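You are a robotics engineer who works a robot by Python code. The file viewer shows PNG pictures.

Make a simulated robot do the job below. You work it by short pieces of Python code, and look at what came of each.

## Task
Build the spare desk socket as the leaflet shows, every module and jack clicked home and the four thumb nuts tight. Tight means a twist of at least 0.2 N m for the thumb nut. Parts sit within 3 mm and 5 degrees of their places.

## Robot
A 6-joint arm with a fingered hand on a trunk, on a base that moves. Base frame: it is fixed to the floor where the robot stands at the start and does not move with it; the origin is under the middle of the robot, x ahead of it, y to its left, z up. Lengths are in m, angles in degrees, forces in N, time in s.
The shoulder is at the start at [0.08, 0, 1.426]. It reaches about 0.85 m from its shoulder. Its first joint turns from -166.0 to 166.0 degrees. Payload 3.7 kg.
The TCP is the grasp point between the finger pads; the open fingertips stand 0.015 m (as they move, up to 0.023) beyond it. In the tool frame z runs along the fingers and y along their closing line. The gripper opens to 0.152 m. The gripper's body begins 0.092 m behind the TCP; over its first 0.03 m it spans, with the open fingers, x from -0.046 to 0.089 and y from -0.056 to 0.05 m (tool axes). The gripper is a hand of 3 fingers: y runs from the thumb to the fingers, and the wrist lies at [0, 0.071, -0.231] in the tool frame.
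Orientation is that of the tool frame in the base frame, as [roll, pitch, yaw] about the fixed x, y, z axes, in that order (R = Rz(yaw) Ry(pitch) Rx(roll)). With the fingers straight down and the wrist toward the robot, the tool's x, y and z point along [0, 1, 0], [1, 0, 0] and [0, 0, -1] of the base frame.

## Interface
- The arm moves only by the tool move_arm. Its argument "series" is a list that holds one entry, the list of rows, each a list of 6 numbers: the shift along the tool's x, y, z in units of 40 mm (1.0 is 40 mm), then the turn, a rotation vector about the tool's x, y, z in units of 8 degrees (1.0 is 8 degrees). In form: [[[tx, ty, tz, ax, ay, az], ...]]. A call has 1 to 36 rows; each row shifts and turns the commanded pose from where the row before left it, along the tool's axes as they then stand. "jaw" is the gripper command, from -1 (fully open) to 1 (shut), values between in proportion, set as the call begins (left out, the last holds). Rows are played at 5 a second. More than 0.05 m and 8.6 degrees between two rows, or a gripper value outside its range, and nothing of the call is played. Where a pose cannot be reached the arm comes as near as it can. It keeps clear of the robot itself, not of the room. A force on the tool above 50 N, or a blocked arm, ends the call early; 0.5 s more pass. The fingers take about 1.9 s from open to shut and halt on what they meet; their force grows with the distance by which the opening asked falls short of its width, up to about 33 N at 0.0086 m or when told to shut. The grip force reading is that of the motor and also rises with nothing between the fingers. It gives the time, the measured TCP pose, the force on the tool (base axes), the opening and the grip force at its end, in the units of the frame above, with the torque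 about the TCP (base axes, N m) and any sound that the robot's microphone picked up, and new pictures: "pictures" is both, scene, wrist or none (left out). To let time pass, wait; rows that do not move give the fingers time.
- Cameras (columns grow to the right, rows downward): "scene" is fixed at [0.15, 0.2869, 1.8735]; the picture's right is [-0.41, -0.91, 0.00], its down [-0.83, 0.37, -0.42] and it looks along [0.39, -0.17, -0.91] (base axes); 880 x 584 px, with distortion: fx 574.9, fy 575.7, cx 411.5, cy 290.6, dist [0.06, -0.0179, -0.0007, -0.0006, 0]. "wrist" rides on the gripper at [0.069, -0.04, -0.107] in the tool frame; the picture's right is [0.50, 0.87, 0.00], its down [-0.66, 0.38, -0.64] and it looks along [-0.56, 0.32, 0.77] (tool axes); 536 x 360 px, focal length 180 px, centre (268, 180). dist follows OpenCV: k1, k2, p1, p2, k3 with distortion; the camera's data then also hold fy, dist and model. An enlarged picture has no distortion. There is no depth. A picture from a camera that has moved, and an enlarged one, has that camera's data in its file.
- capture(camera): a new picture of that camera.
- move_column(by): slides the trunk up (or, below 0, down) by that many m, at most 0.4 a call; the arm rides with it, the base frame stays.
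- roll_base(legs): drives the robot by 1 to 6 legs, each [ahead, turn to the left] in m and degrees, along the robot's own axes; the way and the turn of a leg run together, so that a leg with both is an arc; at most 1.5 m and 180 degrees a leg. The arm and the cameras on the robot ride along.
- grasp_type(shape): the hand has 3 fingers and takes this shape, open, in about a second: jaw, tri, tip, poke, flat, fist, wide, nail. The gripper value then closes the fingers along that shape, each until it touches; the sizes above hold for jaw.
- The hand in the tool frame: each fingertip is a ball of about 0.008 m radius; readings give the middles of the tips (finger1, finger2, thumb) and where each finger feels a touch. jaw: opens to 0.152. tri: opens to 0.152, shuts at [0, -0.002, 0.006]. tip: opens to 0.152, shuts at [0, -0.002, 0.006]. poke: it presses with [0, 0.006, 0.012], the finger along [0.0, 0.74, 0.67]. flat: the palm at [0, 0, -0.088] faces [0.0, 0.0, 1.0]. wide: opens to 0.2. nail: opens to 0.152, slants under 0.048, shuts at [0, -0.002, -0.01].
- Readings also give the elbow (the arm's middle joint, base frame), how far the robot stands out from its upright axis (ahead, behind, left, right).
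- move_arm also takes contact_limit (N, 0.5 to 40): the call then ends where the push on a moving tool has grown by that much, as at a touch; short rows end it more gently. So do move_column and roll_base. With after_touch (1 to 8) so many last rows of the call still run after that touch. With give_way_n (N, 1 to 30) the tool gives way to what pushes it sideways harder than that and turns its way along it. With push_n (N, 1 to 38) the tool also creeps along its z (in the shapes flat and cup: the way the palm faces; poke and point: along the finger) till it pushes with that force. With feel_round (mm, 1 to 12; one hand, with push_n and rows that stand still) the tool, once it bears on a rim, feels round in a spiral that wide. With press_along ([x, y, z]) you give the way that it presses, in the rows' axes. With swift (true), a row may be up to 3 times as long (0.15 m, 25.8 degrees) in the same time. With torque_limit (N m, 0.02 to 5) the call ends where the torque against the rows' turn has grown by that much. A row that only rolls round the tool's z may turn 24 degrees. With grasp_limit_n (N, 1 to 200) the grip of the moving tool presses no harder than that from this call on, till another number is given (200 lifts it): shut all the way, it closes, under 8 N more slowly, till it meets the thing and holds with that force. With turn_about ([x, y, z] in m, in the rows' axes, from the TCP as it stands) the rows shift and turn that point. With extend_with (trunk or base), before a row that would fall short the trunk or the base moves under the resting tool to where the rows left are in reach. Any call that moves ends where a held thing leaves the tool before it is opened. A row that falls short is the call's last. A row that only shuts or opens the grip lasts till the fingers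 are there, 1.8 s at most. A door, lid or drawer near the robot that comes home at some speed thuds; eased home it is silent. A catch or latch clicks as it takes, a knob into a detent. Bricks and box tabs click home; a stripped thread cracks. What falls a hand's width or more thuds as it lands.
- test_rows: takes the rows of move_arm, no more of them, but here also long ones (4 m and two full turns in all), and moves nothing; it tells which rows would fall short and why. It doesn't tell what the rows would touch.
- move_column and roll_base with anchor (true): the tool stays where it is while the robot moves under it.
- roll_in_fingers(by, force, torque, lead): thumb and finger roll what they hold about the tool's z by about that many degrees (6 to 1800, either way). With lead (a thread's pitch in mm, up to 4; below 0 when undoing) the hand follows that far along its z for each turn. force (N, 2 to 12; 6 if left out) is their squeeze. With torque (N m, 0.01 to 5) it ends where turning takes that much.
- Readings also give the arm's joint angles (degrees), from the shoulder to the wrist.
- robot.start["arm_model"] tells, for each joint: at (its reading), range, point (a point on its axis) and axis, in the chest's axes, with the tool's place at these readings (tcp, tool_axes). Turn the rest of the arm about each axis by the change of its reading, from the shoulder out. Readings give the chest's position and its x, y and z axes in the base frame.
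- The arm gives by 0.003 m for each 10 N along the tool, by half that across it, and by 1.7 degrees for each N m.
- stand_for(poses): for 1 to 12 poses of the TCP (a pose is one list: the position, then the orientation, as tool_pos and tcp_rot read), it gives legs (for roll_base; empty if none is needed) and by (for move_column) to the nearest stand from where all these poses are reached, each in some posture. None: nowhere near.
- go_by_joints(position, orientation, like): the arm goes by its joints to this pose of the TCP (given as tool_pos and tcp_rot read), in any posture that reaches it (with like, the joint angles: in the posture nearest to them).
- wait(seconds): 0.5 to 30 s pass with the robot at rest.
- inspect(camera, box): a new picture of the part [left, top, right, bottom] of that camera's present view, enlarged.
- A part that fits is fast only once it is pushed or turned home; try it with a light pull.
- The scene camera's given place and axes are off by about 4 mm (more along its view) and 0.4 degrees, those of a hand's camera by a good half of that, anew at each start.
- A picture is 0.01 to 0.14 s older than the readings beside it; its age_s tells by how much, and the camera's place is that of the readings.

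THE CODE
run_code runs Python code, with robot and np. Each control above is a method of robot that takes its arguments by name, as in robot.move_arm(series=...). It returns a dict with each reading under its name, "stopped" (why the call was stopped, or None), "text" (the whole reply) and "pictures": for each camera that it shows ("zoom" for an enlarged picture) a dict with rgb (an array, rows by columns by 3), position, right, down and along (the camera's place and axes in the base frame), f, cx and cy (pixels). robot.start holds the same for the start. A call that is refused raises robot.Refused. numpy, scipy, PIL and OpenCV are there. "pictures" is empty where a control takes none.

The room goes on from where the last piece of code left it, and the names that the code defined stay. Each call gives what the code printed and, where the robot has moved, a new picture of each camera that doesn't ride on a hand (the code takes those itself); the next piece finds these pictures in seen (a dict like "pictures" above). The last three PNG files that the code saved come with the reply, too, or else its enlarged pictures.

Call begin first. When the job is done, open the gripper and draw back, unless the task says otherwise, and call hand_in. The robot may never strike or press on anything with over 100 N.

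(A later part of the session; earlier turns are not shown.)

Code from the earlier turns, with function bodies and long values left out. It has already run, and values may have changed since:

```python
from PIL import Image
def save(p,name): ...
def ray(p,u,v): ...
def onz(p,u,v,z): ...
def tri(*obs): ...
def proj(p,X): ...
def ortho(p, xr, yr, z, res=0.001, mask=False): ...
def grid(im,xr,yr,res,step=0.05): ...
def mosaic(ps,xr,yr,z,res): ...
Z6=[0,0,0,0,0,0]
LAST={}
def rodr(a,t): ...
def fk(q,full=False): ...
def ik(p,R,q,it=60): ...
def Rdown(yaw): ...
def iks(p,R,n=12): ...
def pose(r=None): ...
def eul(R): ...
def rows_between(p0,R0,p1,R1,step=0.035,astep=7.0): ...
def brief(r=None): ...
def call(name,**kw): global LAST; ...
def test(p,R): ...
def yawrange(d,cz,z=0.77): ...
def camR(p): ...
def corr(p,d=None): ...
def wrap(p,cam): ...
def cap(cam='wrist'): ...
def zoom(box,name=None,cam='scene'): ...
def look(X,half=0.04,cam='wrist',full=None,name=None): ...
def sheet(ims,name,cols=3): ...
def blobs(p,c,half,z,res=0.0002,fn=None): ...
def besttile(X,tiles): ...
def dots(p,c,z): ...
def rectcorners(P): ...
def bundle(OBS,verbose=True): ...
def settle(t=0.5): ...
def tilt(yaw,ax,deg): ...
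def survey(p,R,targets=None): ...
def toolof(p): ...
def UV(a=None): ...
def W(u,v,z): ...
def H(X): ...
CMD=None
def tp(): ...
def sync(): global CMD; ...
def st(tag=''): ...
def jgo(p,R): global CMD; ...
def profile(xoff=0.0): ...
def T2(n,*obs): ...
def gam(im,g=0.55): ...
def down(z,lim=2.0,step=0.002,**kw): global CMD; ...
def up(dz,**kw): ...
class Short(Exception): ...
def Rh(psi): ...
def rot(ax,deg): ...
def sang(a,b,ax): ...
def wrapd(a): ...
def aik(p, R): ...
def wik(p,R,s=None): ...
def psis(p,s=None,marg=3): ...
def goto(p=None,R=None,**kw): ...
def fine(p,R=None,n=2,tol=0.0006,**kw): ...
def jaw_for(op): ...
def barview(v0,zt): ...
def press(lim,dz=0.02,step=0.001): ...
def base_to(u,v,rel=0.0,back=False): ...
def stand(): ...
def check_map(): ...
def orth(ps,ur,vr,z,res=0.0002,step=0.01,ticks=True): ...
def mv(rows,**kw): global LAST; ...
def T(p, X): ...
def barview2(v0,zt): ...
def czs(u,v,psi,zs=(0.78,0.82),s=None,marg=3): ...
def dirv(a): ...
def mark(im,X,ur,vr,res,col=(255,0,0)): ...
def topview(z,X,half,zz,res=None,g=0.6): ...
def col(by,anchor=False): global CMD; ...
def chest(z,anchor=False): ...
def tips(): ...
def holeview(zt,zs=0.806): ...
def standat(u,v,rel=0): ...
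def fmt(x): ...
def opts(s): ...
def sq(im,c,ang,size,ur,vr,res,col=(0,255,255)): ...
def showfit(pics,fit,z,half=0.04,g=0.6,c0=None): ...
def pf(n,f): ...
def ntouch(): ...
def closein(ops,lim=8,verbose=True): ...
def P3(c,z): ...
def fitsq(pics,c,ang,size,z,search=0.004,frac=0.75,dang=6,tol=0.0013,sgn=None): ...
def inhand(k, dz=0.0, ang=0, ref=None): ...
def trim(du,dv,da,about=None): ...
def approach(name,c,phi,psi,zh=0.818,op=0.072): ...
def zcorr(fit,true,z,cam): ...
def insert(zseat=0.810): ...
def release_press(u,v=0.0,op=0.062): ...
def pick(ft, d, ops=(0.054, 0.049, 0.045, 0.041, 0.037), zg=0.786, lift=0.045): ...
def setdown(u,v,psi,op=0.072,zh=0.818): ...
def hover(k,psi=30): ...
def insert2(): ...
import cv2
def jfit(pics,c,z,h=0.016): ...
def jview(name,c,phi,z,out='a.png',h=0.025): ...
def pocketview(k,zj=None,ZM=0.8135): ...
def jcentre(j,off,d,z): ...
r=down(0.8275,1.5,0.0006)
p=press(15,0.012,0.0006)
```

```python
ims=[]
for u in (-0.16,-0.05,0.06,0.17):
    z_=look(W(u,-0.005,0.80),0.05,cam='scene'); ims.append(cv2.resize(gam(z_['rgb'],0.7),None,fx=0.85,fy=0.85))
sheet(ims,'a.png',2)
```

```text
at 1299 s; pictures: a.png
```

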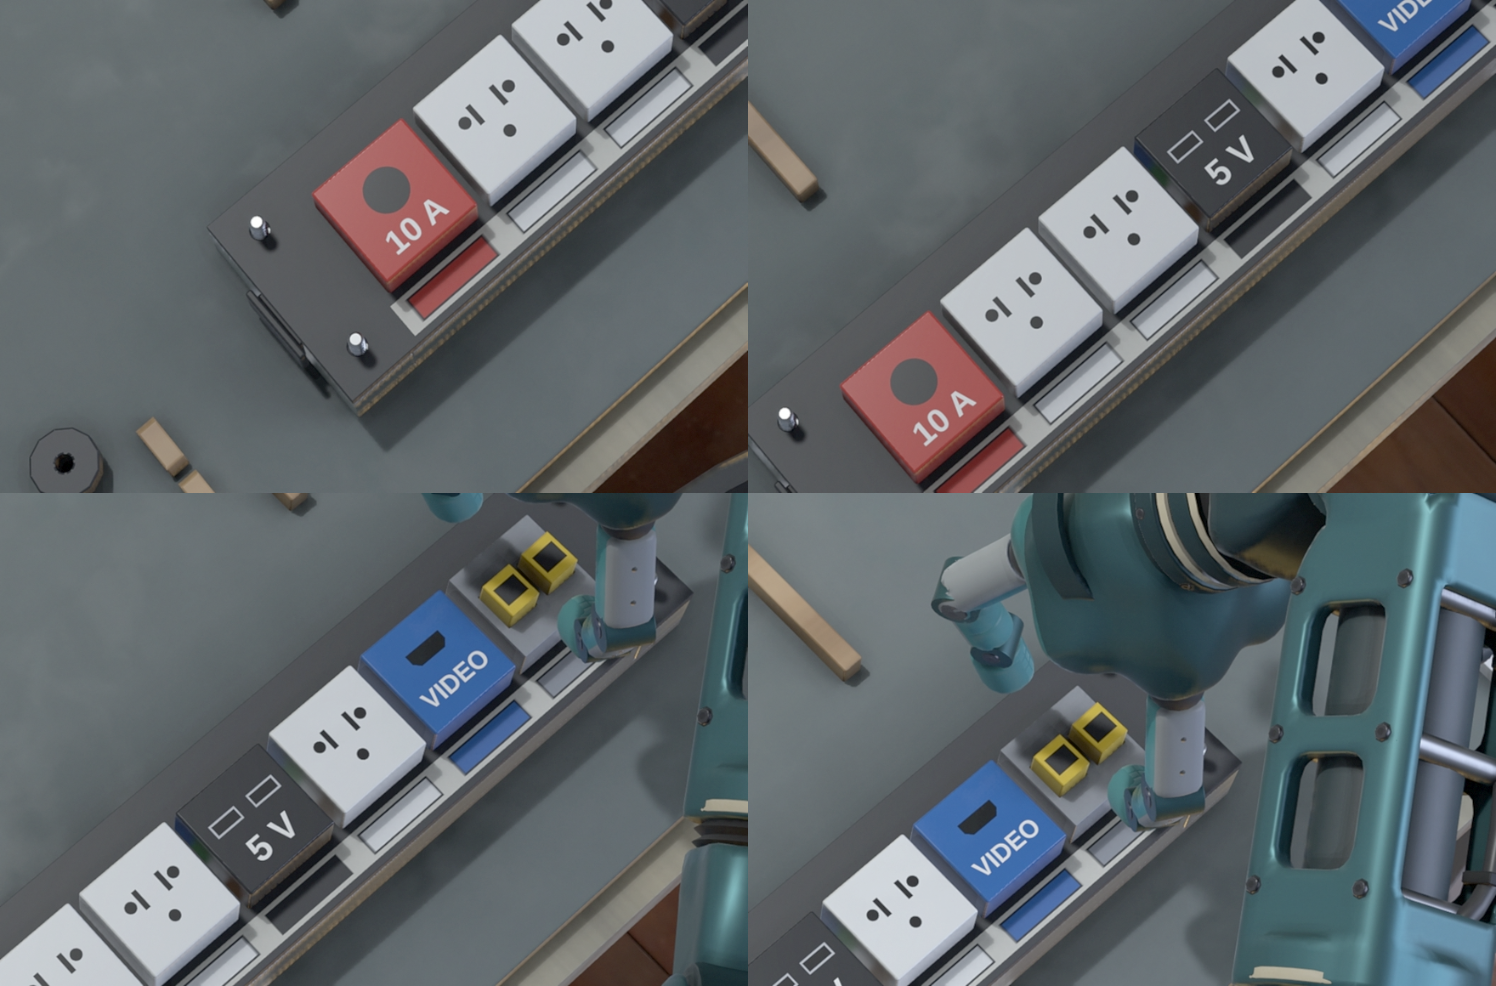

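```python
mv([Z6]*3,jaw=jaw_for(0.029)); trim(3.0,-0.5,0)
goto(np.r_[CMD[0][:2],0.838],step=0.004,contact_limit=1.5)
r=down(0.8265,1.0,0.0006); settle(); st(); tips()
up(0.0006)
closein((0.023,0.019,0.015,0.011),lim=6)
settle(); p,R=st(); F0=np.array(LAST['mean force'])
j,f,z2=pocketview(1,0.8245); im0=np.array(Image.open('a.png'))
for i in range(4):
    r=goto(CMD[0]+[0,0,0.0006],tail=3); print((H(tp()[0])*1e3).round(1),LAST.get('mean force'),LAST['opening'])
    if LAST['mean force'][2]-F0[2]<-1.8: break
j,f,z2=pocketview(1,0.8245); im1=np.array(Image.open('a.png'))
sheet([im0,im1],'a.png',2)
```

```text
stop: stopped in row 15: the force on the tool changed by as much as was asked; the commanded pose now lies on the row's line, as far along as the tool got
 H [157.2  -1.6 830.7] cmd-meas [ 0. -0. -0.] rot [179.92   0.04 -42.46] F [-0.64, 0.13, 0.56] open 0.0281 grip 0.0 q [52.0, 10.6, 0.0, 87.0, 39.6, -91.3, 100.2]
  r [22.1 22.4 23.2] z [5.8 6.7 5.9] touch [0, 0, 1] open 0.0281 grip 0.0
0.023  r [19.5 19.6 19.8] z [6.3 5.7 6.2] touch [0, 0, 0] open 0.0219 grip 0.0
0.019  r [12.3 17.7 16.1] z [4.2 5.  4.7] touch [1, 1, 1] open 0.0203 grip 4.0
  r [12.3 17.2 16.9] z [4.2 5.4 5.3] touch [1, 1, 1] open 0.0198 grip 3.7
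 H [158.1  -0.8 829.8] cmd-meas [-0.8 -0.9  1.5] rot [179.89  -0.07 -42.43] F [0.21, 0.13, 0.3] open 0.0201 grip 3.7 q [52.0, 10.6, 0.0, 87.2, 39.5, -91.4, 100.4]
[157.9  -0.8 829.8] [0.36, 0.4, 0.2] 0.0201
[158.   -0.3 831.2] [0.11, -0.18, -0.21] 0.0199
[157.9  -1.1 831.4] [0.15, -0.05, -0.6] 0.0195
[157.8  -1.1 831.4] [0.18, 0.38, -0.31] 0.0198
at 1318 s; pictures: scene, b.png, a.png
```

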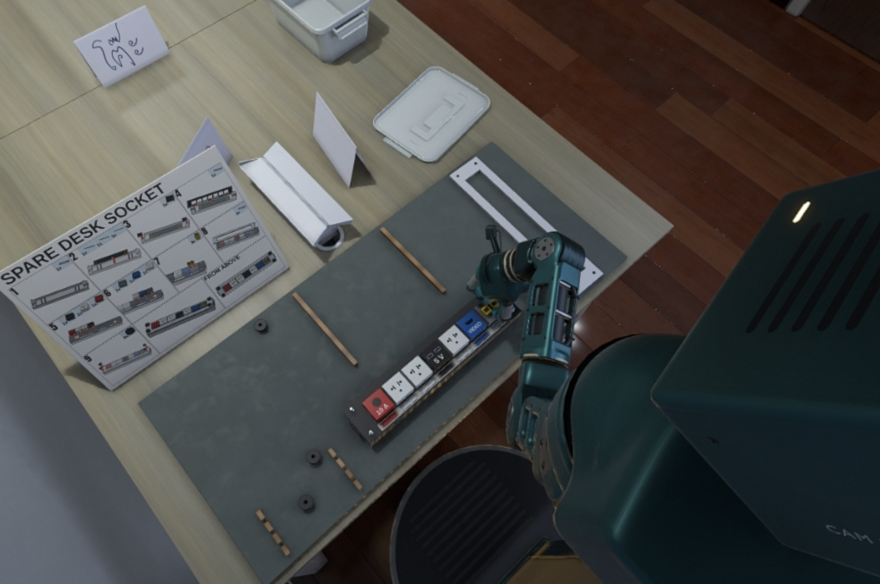

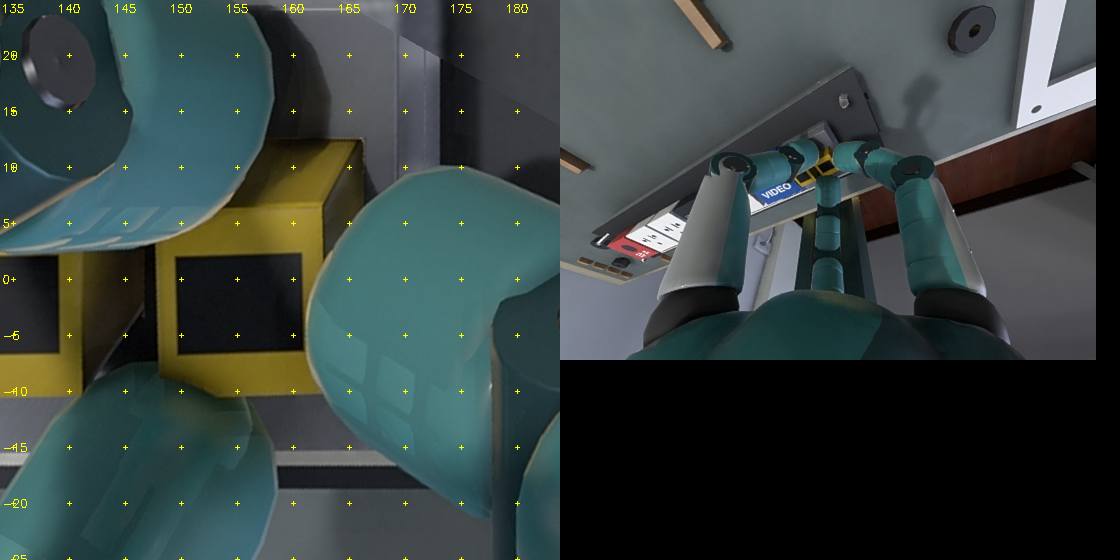

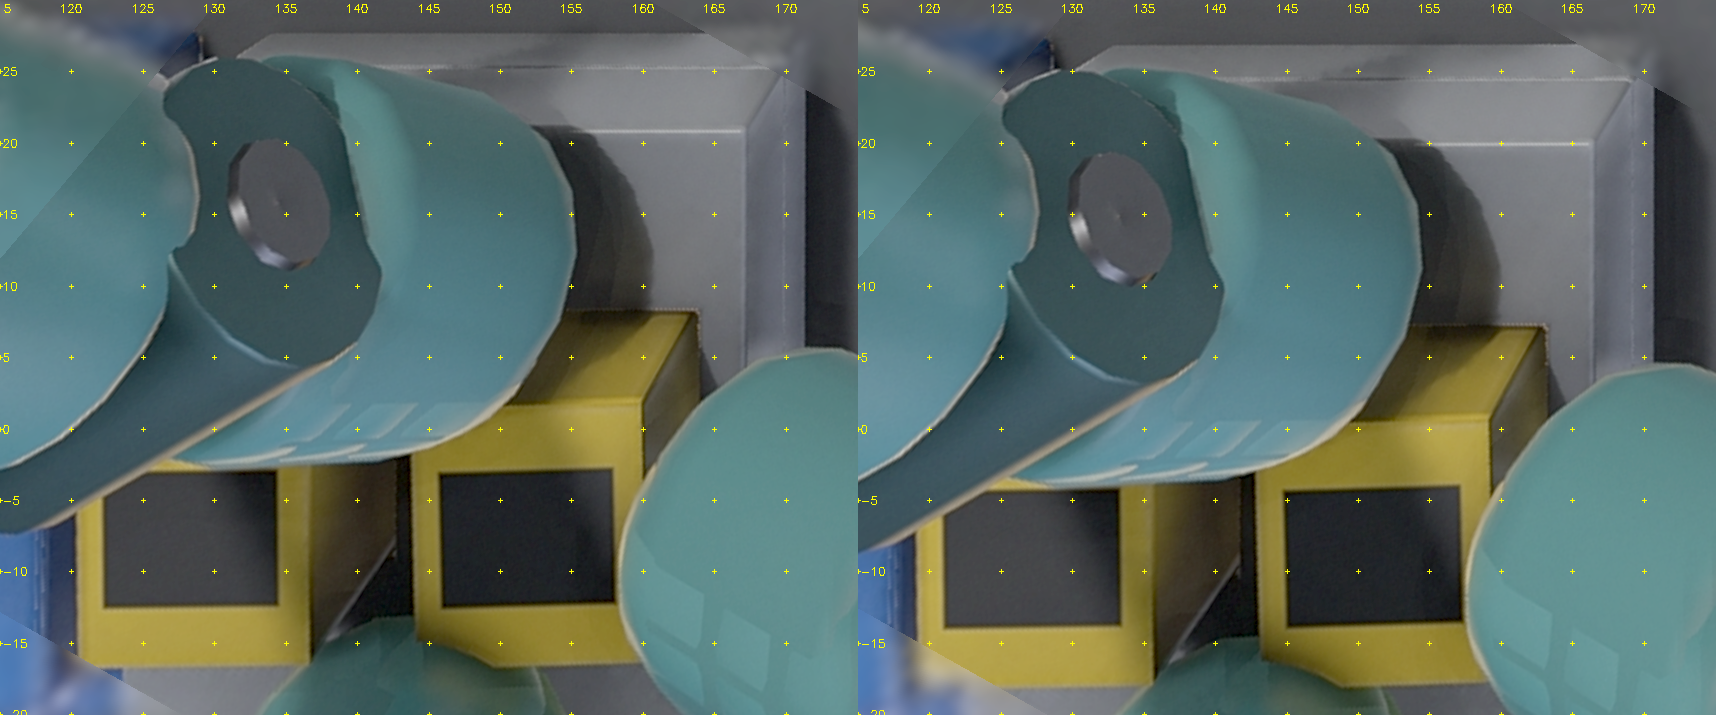

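```python
r=goto(CMD[0]+[0,0,0.0025],step=0.0005,contact_limit=2); print(r['stopped']); settle(); st(); tips(); print(LAST.get('mean force'))
j,f,z2=pocketview(1,0.8245); im1=np.array(Image.open('a.png'))
sheet([im0,im1],'a.png',2)
```

```text
None
 H [158.2  -0.1 835.3] cmd-meas [-0.9 -1.5  0.9] rot [179.8   -0.11 -42.32] F [-0.18, -0.09, -0.37] open 0.0193 grip 4.1 q [52.0, 10.6, 0.0, 88.1, 39.5, -92.1, 101.0]
  r [13.6 17.1 17. ] z [3.7 4.6 6. ] touch [1, 1, 1] open 0.0193 grip 4.1
[-0.18, -0.09, -0.37]
at 1320 s; pictures: scene, b.png, a.png
```

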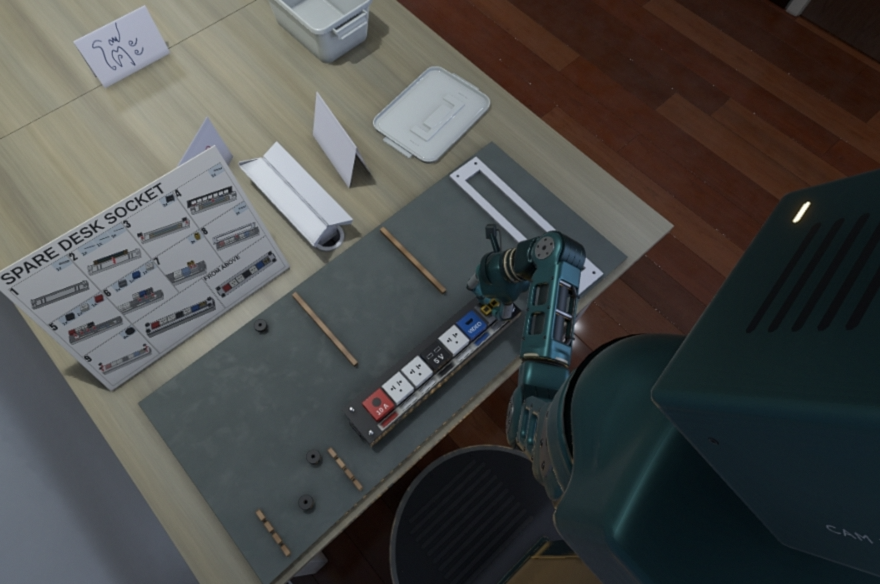

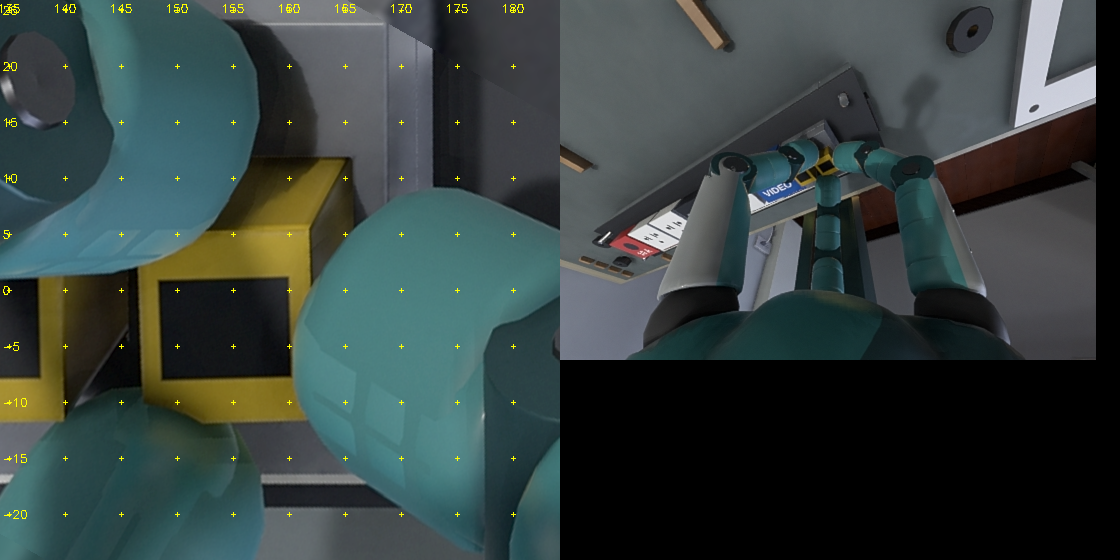

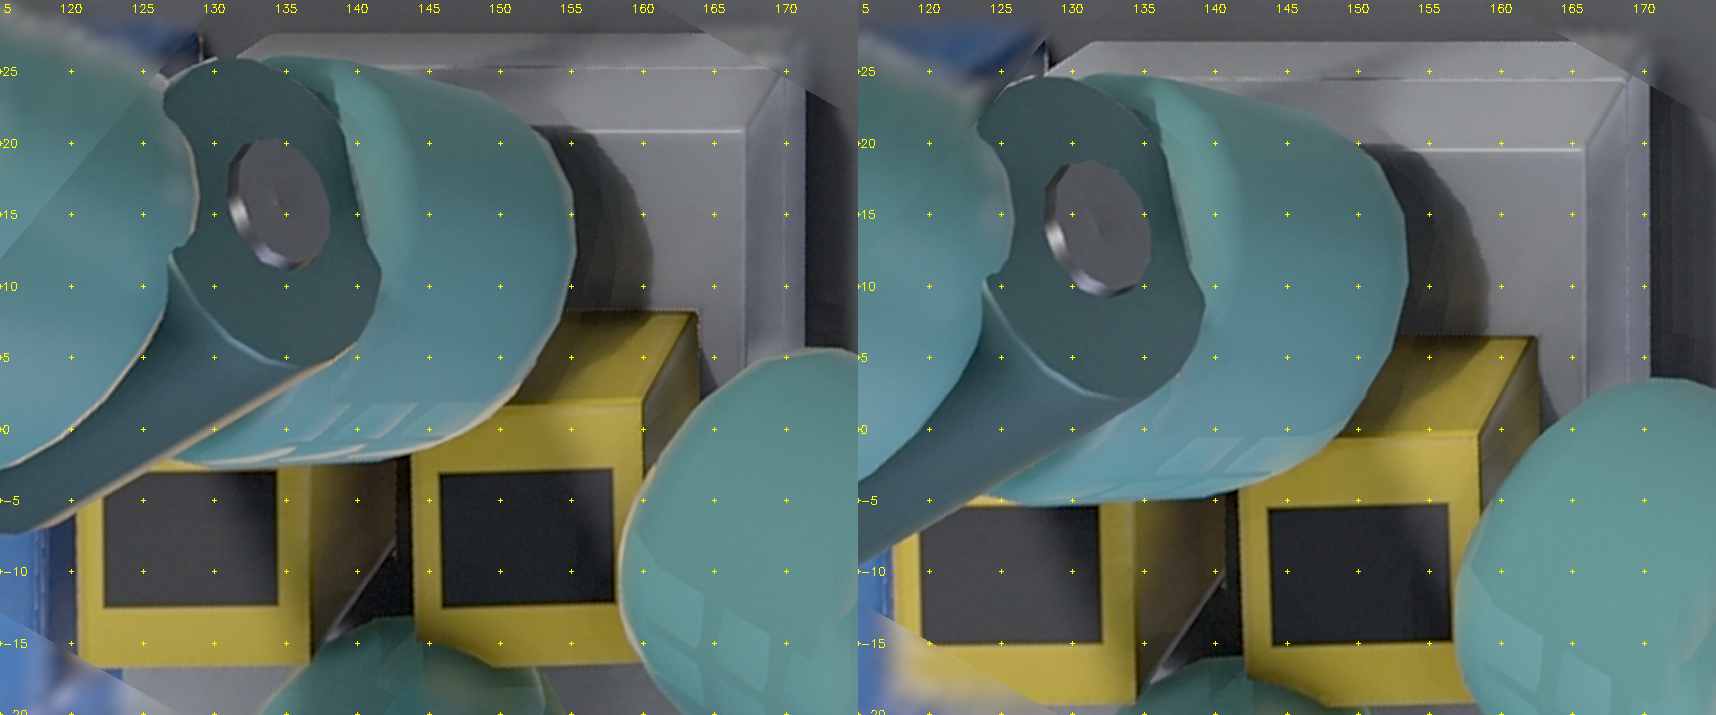

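```python
ims2=[]
for u in (-0.16,0.06,0.17):
    z_=look(W(u,-0.005,0.80),0.05,cam='scene'); ims2.append(cv2.resize(gam(z_['rgb'],0.7),None,fx=0.85,fy=0.85))
sheet([ims[0],ims2[0],ims[2],ims2[1]],'a.png',2)
z_=look(W(0.185,0.015,0.797),0.035,full=f); Image.fromarray(gam(z_['rgb'],0.6)).save('b.png')
```

```text
at 1320 s; pictures: a.png, b.png
```

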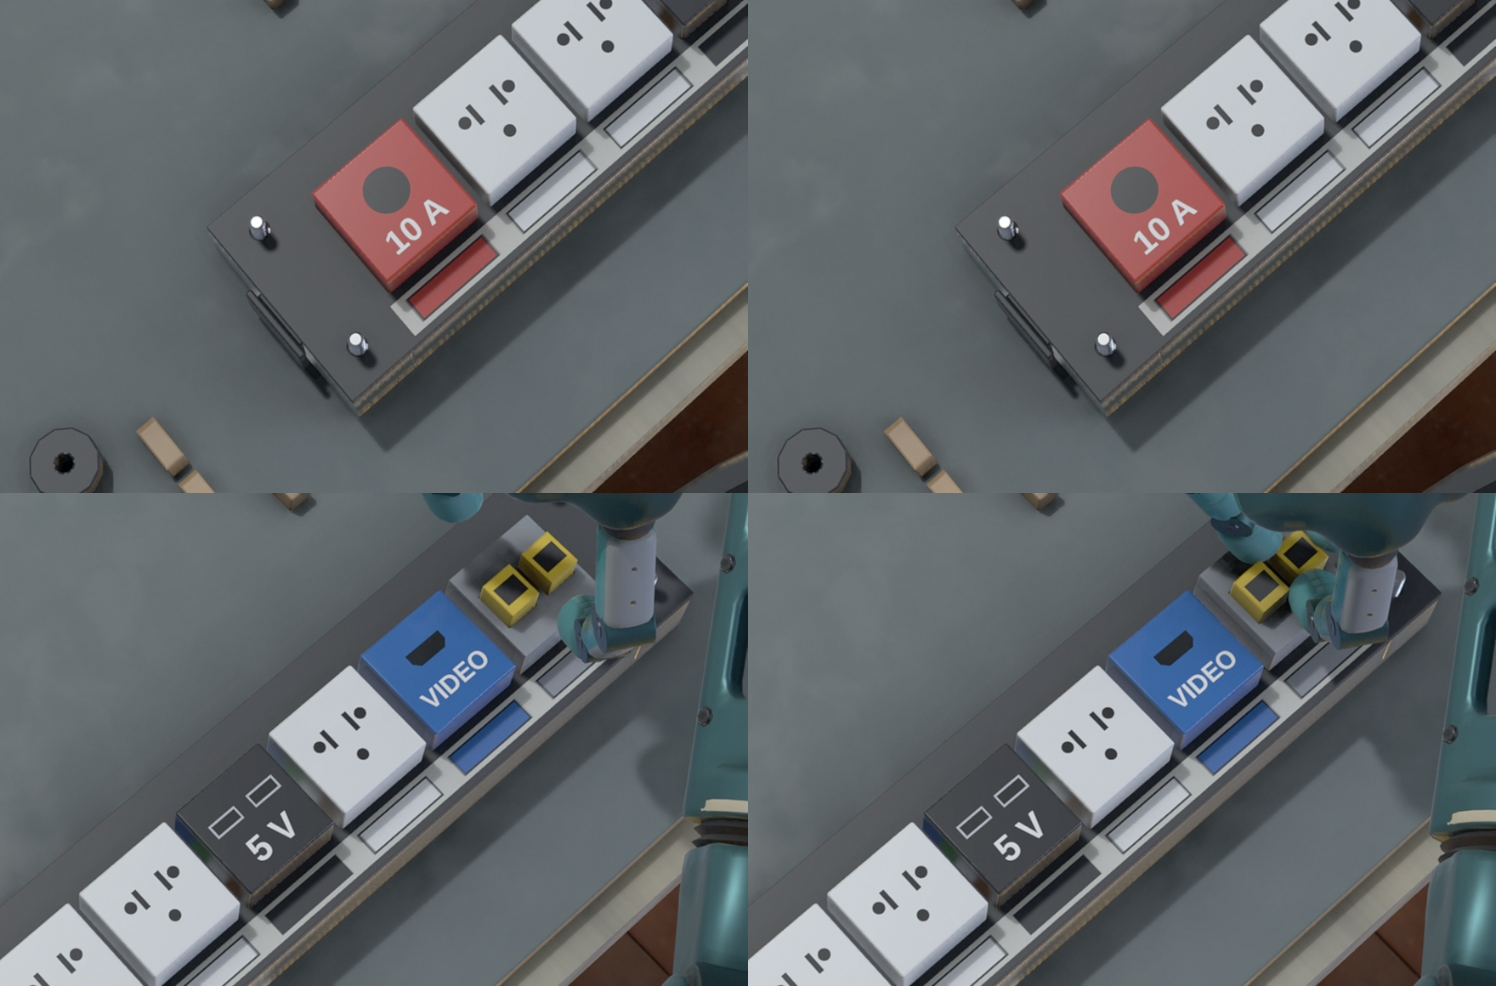

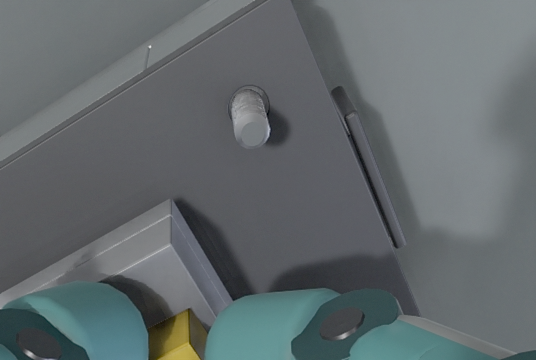

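```python
r=down(0.8255,4.0,0.0006); settle(); st(); tips(); print(LAST.get('mean force'))
j,f,z2=pocketview(1,0.8245); im1=np.array(Image.open('a.png'))
sheet([im0,im1],'a.png',2)
```

```text
stop: stopped in row 14: the force on the tool changed by as much as was asked; the commanded pose now lies on the row's line, as far along as the tool got
 H [157.2  -1.3 830.2] cmd-meas [ 0.   0.1 -0.1] rot [179.89  -0.07 -42.45] F [-0.46, -0.35, 1.52] open 0.0199 grip 4.4 q [52.0, 10.6, 0.0, 87.1, 39.5, -91.3, 100.3]
  r [13.3 15.9 17.1] z [3.5 4.9 5. ] touch [1, 1, 1] open 0.0199 grip 4.4
[-0.46, -0.35, 1.52]
jack [154.74  -1.92] 1.4 [11.2  8.7] tcp [157.2  -1.3 830.2] cam [197.1  67.3 936.5]
at 1325 s; pictures: scene, b.png, a.png
```

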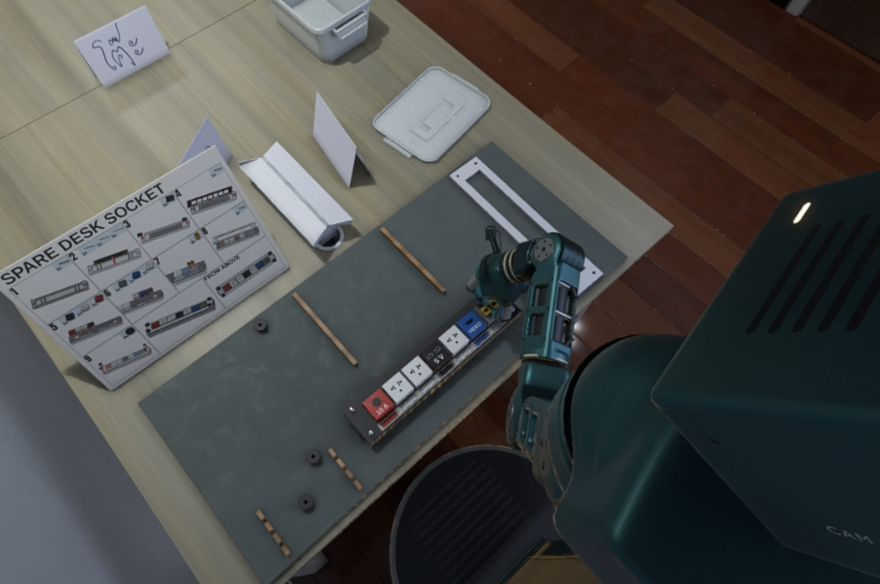

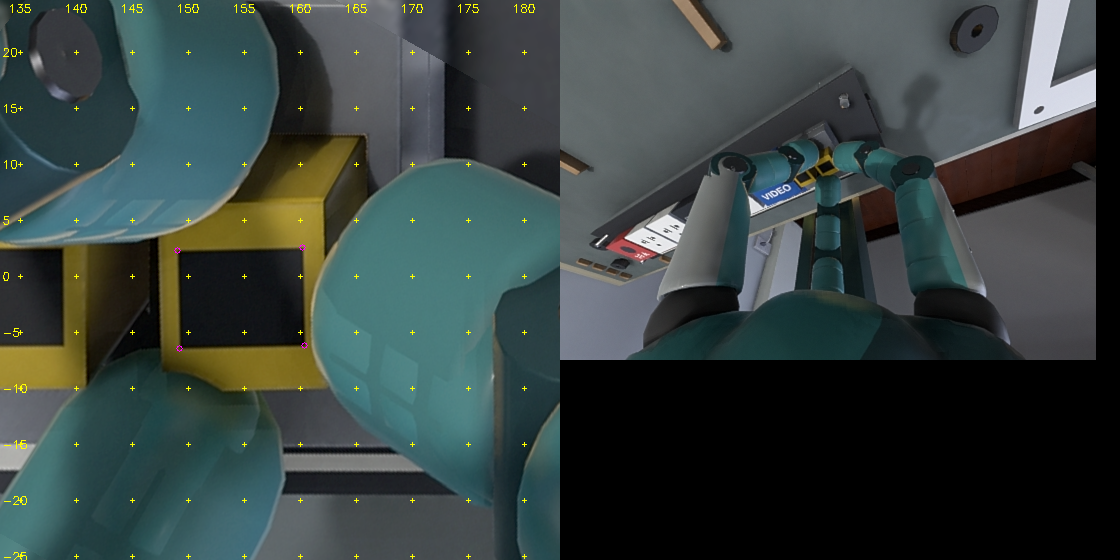

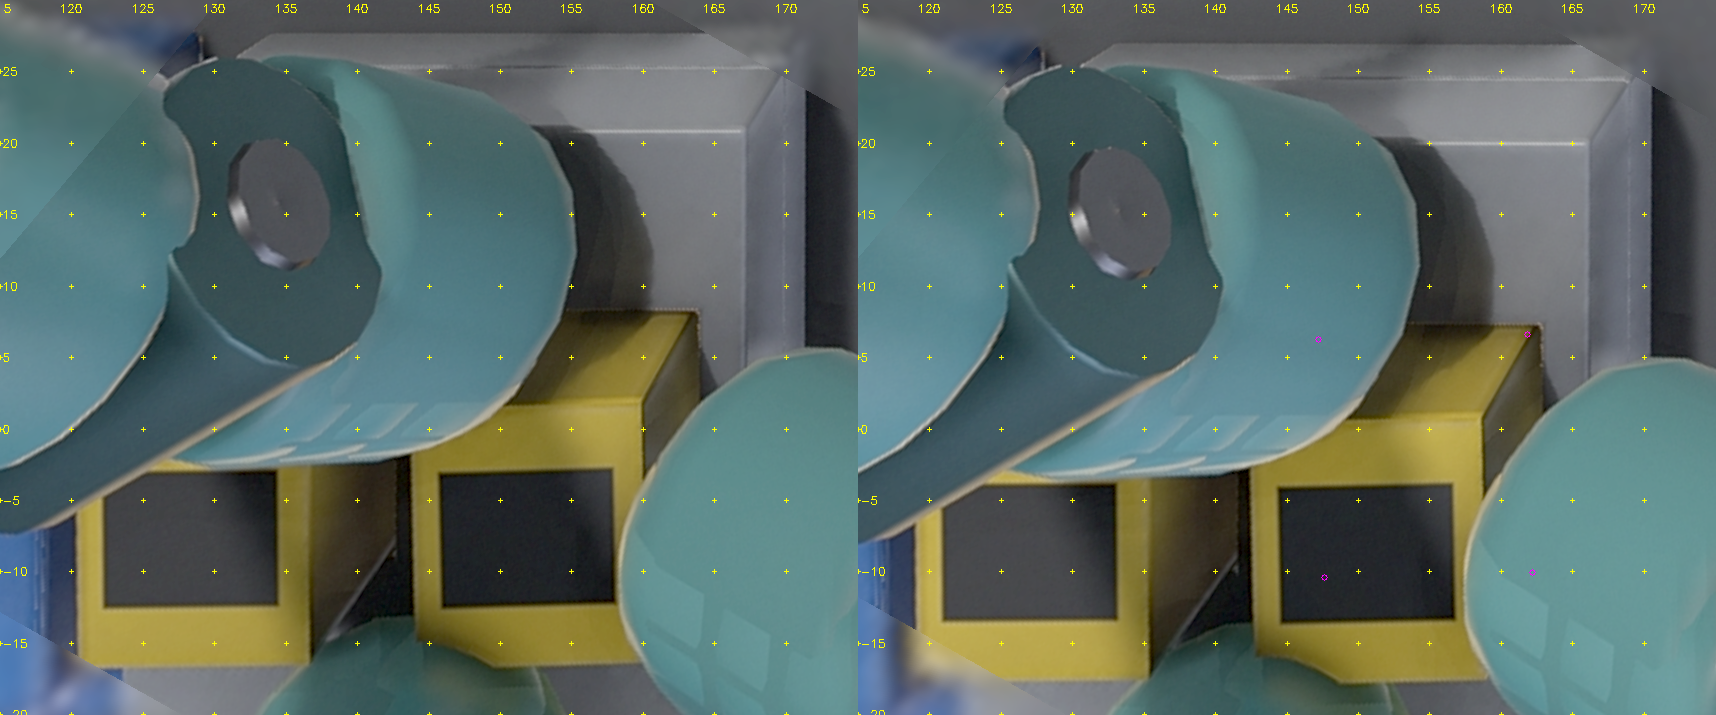

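```python
mv([Z6]*2,jaw=1,grasp_limit_n=2); mv([Z6]*3,jaw=jaw_for(0.028)); tips()
up(0.016,step=0.005); mv([Z6]*3,jaw=jaw_for(0.064))
goto(W(0.1485,-0.0003,0.846),Rh(30)); settle(); p,R=st()
def modview(k,out='a.png',z=0.8135):
    uc=0.048*(k-4)+0.001
    f=cap(); z_=look(W(uc,0.005,z),0.035,full=f)
    im=np.ascontiguousarray(gam(orth([z_,f],(uc-0.04,uc+0.05),(-0.03,0.04),z,0.00012,step=0.005),0.6))
    if out: Image.fromarray(im).save(out)
    return im
i0=modview(7)
r=goto(np.r_[CMD[0][:2],0.815],step=0.003,contact_limit=1.5); settle(); st(); assert not r['stopped']
closein((0.056,0.051,0.047,0.043,0.039),lim=6)
settle(); print(LAST['mean force']); i1=modview(7)
r=goto(CMD[0]+[0,0,0.0055],step=0.0005,contact_limit=1.5); print(r['stopped']); settle(); st(); print(LAST['mean force'])
i2=modview(7); sheet([i1,i2],'a.png',2); Image.fromarray(i0).save('b.png')
```

```text
r [21.7 22.3 22. ] z [6.1 6.4 5.8] touch [0, 1, 0] open 0.0289 grip 0.0
 H [149.2  -0.9 845.3] cmd-meas [-0.7  0.6  0.7] rot [179.87   0.02 -42.35] F [-0.12, 0.0, 0.43] open 0.0643 grip 0.0 q [51.1, 9.5, 0.0, 91.8, 39.5, -93.6, 103.4]
 H [148.    0.1 815.3] cmd-meas [ 0.5 -0.4 -0.3] rot [179.91  -0.01 -42.46] F [-0.17, -0.22, 0.26] open 0.0643 grip 0.0 q [51.0, 9.5, 0.0, 85.3, 39.4, -88.5, 99.2]
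0.056  r [35.3 35.6 37. ] z [6.  5.5 7.1] touch [0, 0, 0] open 0.0552 grip 0.1
0.051  r [31.2 34.3 32.7] z [5.3 5.8 6.2] touch [0, 1, 1] open 0.0477 grip 1.0
0.047  r [31.3 33.5 33.3] z [5.2 7.4 6.4] touch [0, 1, 1] open 0.0476 grip 0.0
0.043  r [25.  32.3 31.4] z [3.8 6.7 5.4] touch [1, 1, 1] open 0.045 grip 6.3
  r [25.  32.3 31.4] z [3.8 6.7 5.4] touch [1, 1, 1] open 0.045 grip 6.1
[0.33, 0.7, 0.45]
None
 H [149.6  -0.  817.9] cmd-meas [-1.1 -0.3  2.6] rot [179.82   0.04 -42.42] F [0.39, 0.52, -0.32] open 0.0457 grip 6.4 q [51.1, 9.5, 0.0, 86.2, 39.4, -89.2, 99.8]
[0.39, 0.52, -0.32]
at 1344 s; pictures: scene, a.png, b.png
```

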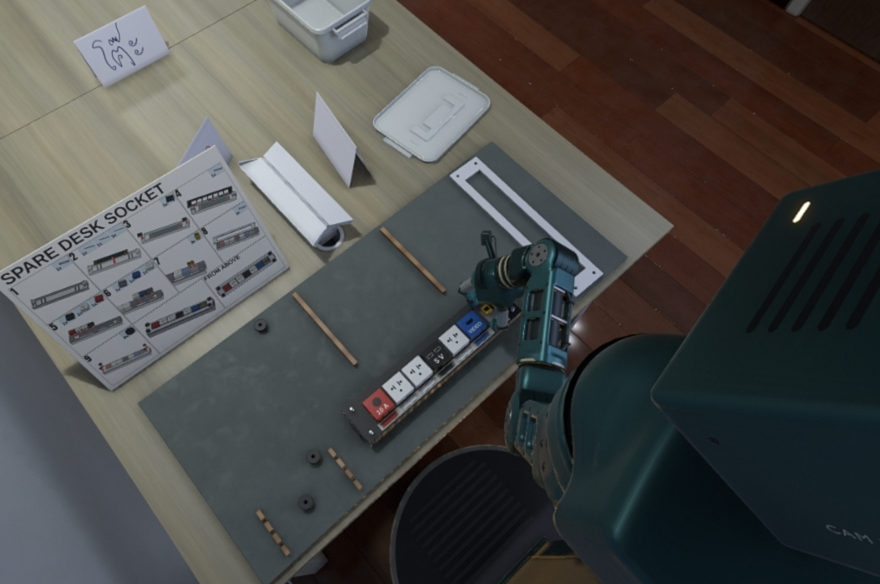

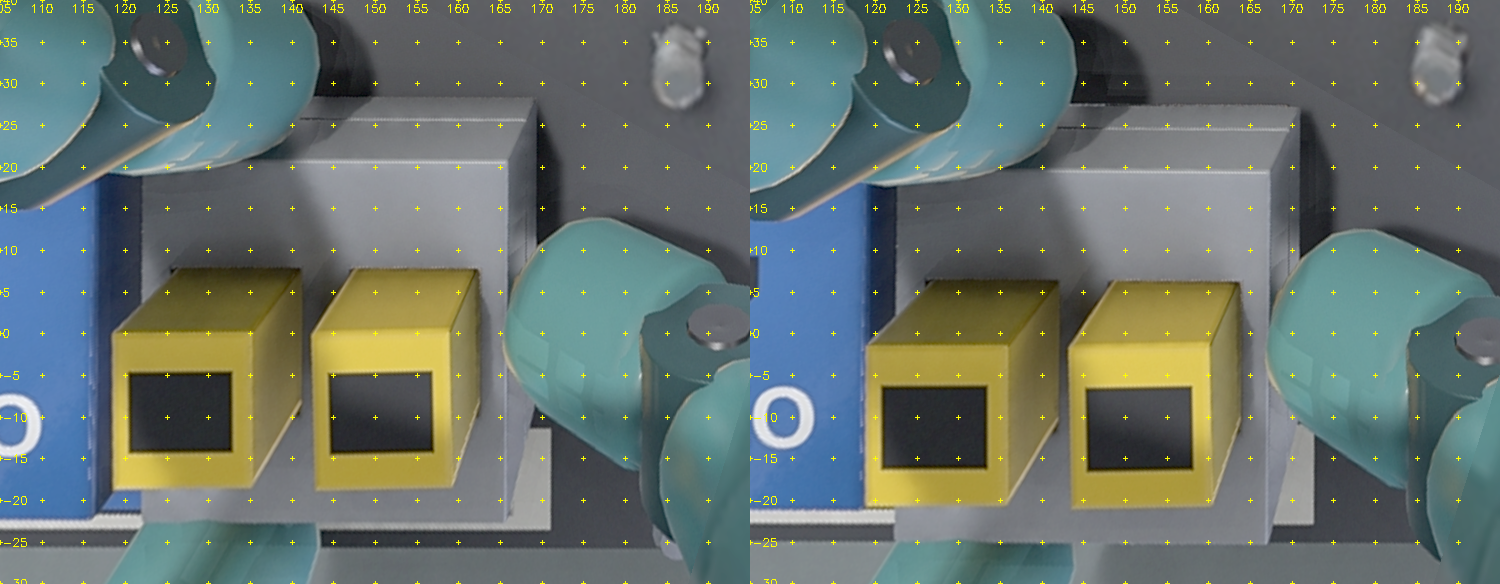

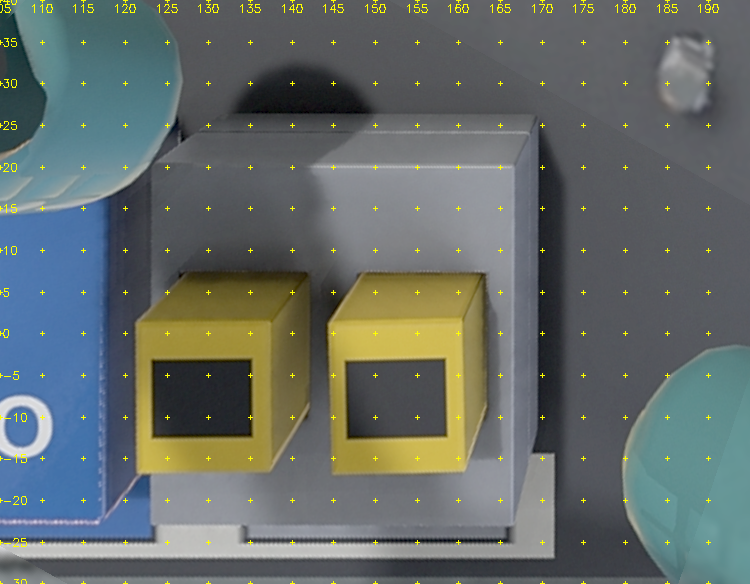

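```python
r=goto(CMD[0]+[0,0,0.003],step=0.0005,contact_limit=1.5); print(r['stopped']); settle(); st(); print(LAST['mean force'])
i2=modview(7); sheet([i1,i2],'a.png',2)
z_=look(W(0.12,-0.005,0.80),0.05,cam='scene'); Image.fromarray(gam(z_['rgb'],0.7)).save('b.png')
```

```text
None
 H [148.6  -0.3 823. ] cmd-meas [-0.1 -0.   0.5] rot [179.83  -0.01 -42.41] F [-0.08, 0.01, -0.43] open 0.0451 grip 6.2 q [51.1, 9.4, 0.0, 87.4, 39.4, -90.0, 100.4]
[-0.08, 0.01, -0.43]
at 1346 s; pictures: scene, a.png, b.png
```

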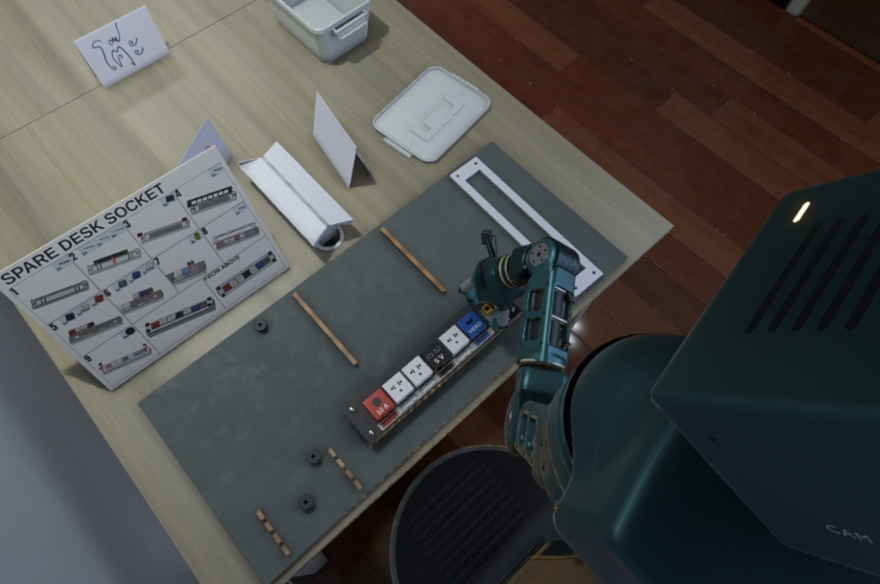

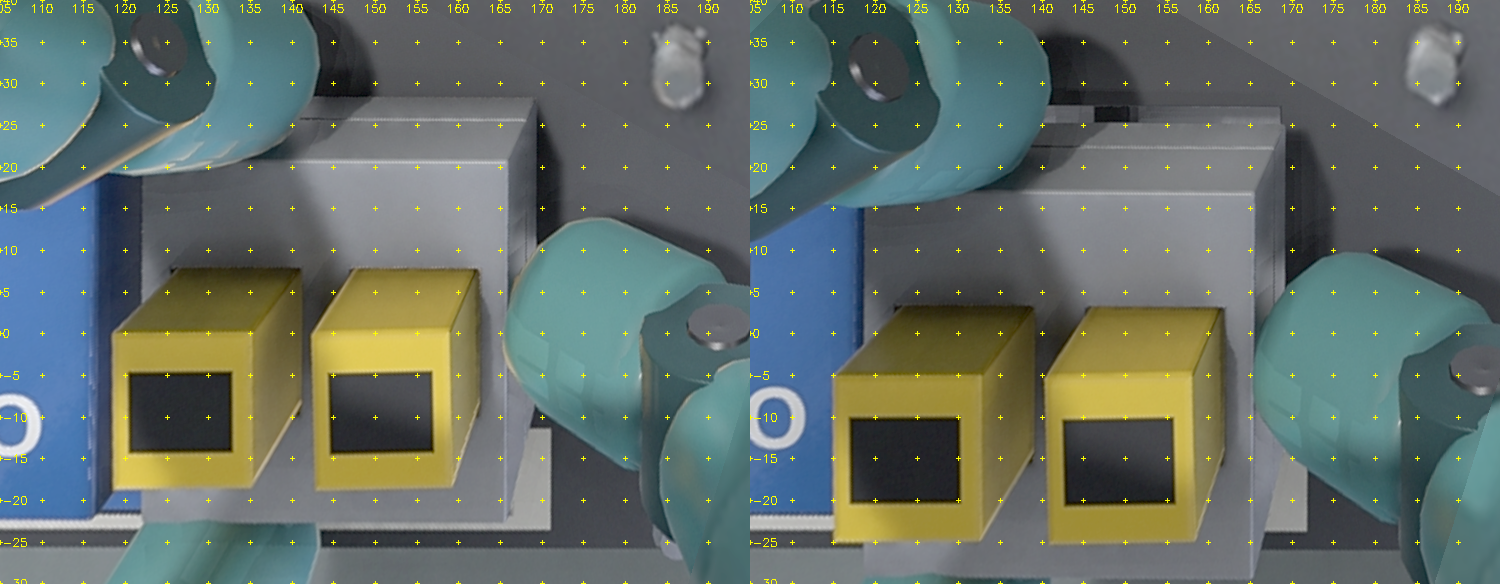

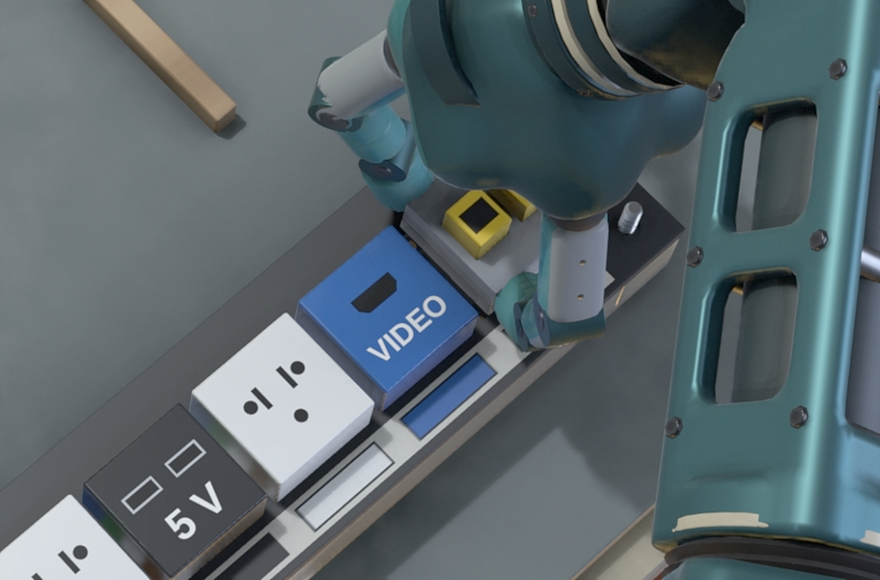

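```python
ok=insert(); print(ok); settle(); print(LAST['mean force'])
i2=modview(7); sheet([i1,i2],'a.png',2)
```

```text
>> heard: snap
stop: stopped in row 15: the force on the tool changed by as much as was asked; the commanded pose now lies on the row's line, as far along as the tool got
 H [146.6   0.2 815.5] cmd-meas [0. 0. 0.] rot [179.91   0.06 -42.5 ] F [0.15, 0.94, 1.92] open 0.0456 grip 5.3 q [51.0, 9.5, 0.0, 85.3, 39.5, -88.5, 99.2]
  r [25.  32.3 31.4] z [3.8 6.7 5.4] touch [1, 1, 1] open 0.0456 grip 5.3
True
[-0.14, 0.85, 1.49]
at 1350 s; pictures: scene, a.png
```

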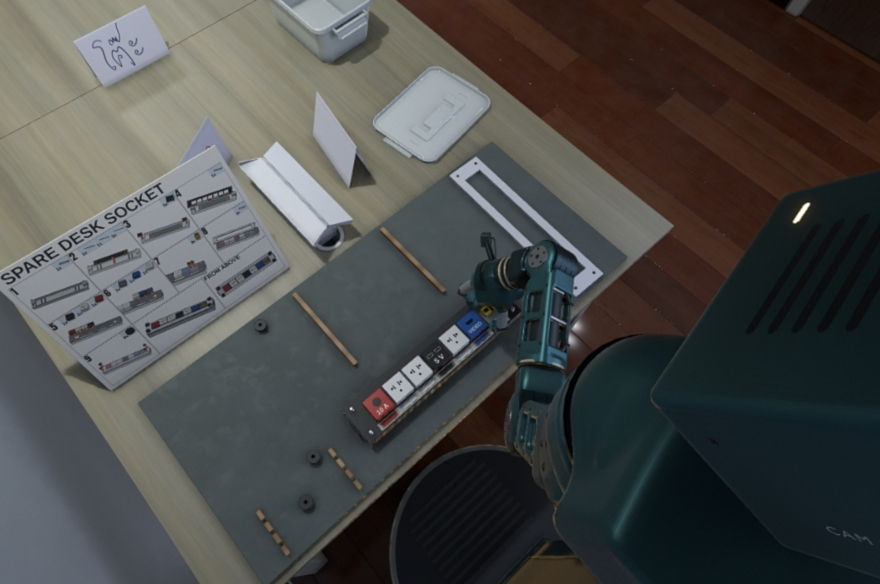

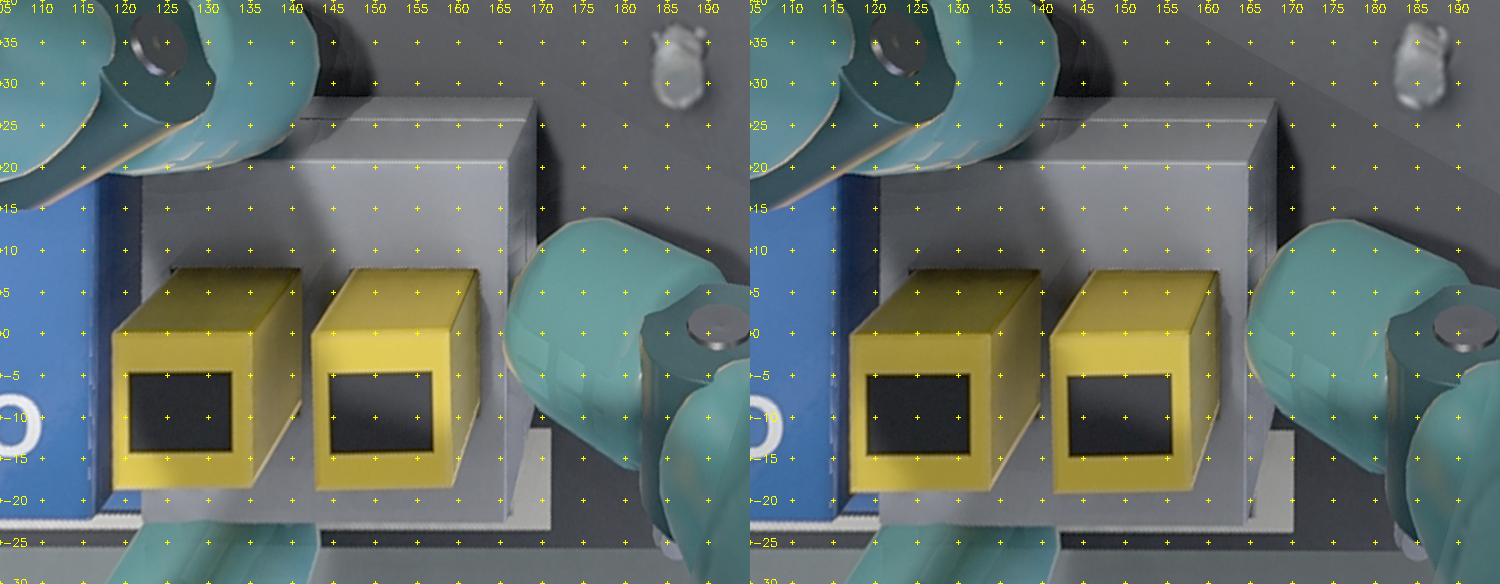

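```python
def pulltest(n=8,step=0.0007,Fmax=1.6):
    out=[]
    z0=CMD[0][2]
    for i in range(n):
        r=goto(CMD[0]+[0,0,step],tail=3); Fz=LAST['mean force'][2]
        out.append((round((CMD[0][2]-z0)*1e3,1),Fz))
        if Fz<-Fmax: break
    print(out); return z0
z0=pulltest()
i2=modview(7)
goto(np.r_[CMD[0][:2],z0+0.001],step=0.001); settle(); print(LAST['mean force'])
i3=modview(7); sheet([i2,i3],'a.png',2)
```

```text
[(np.float64(0.7), 0.33), (np.float64(1.4), -1.88)]
[-0.4, 0.41, -0.95]
at 1354 s; pictures: scene, a.png
```

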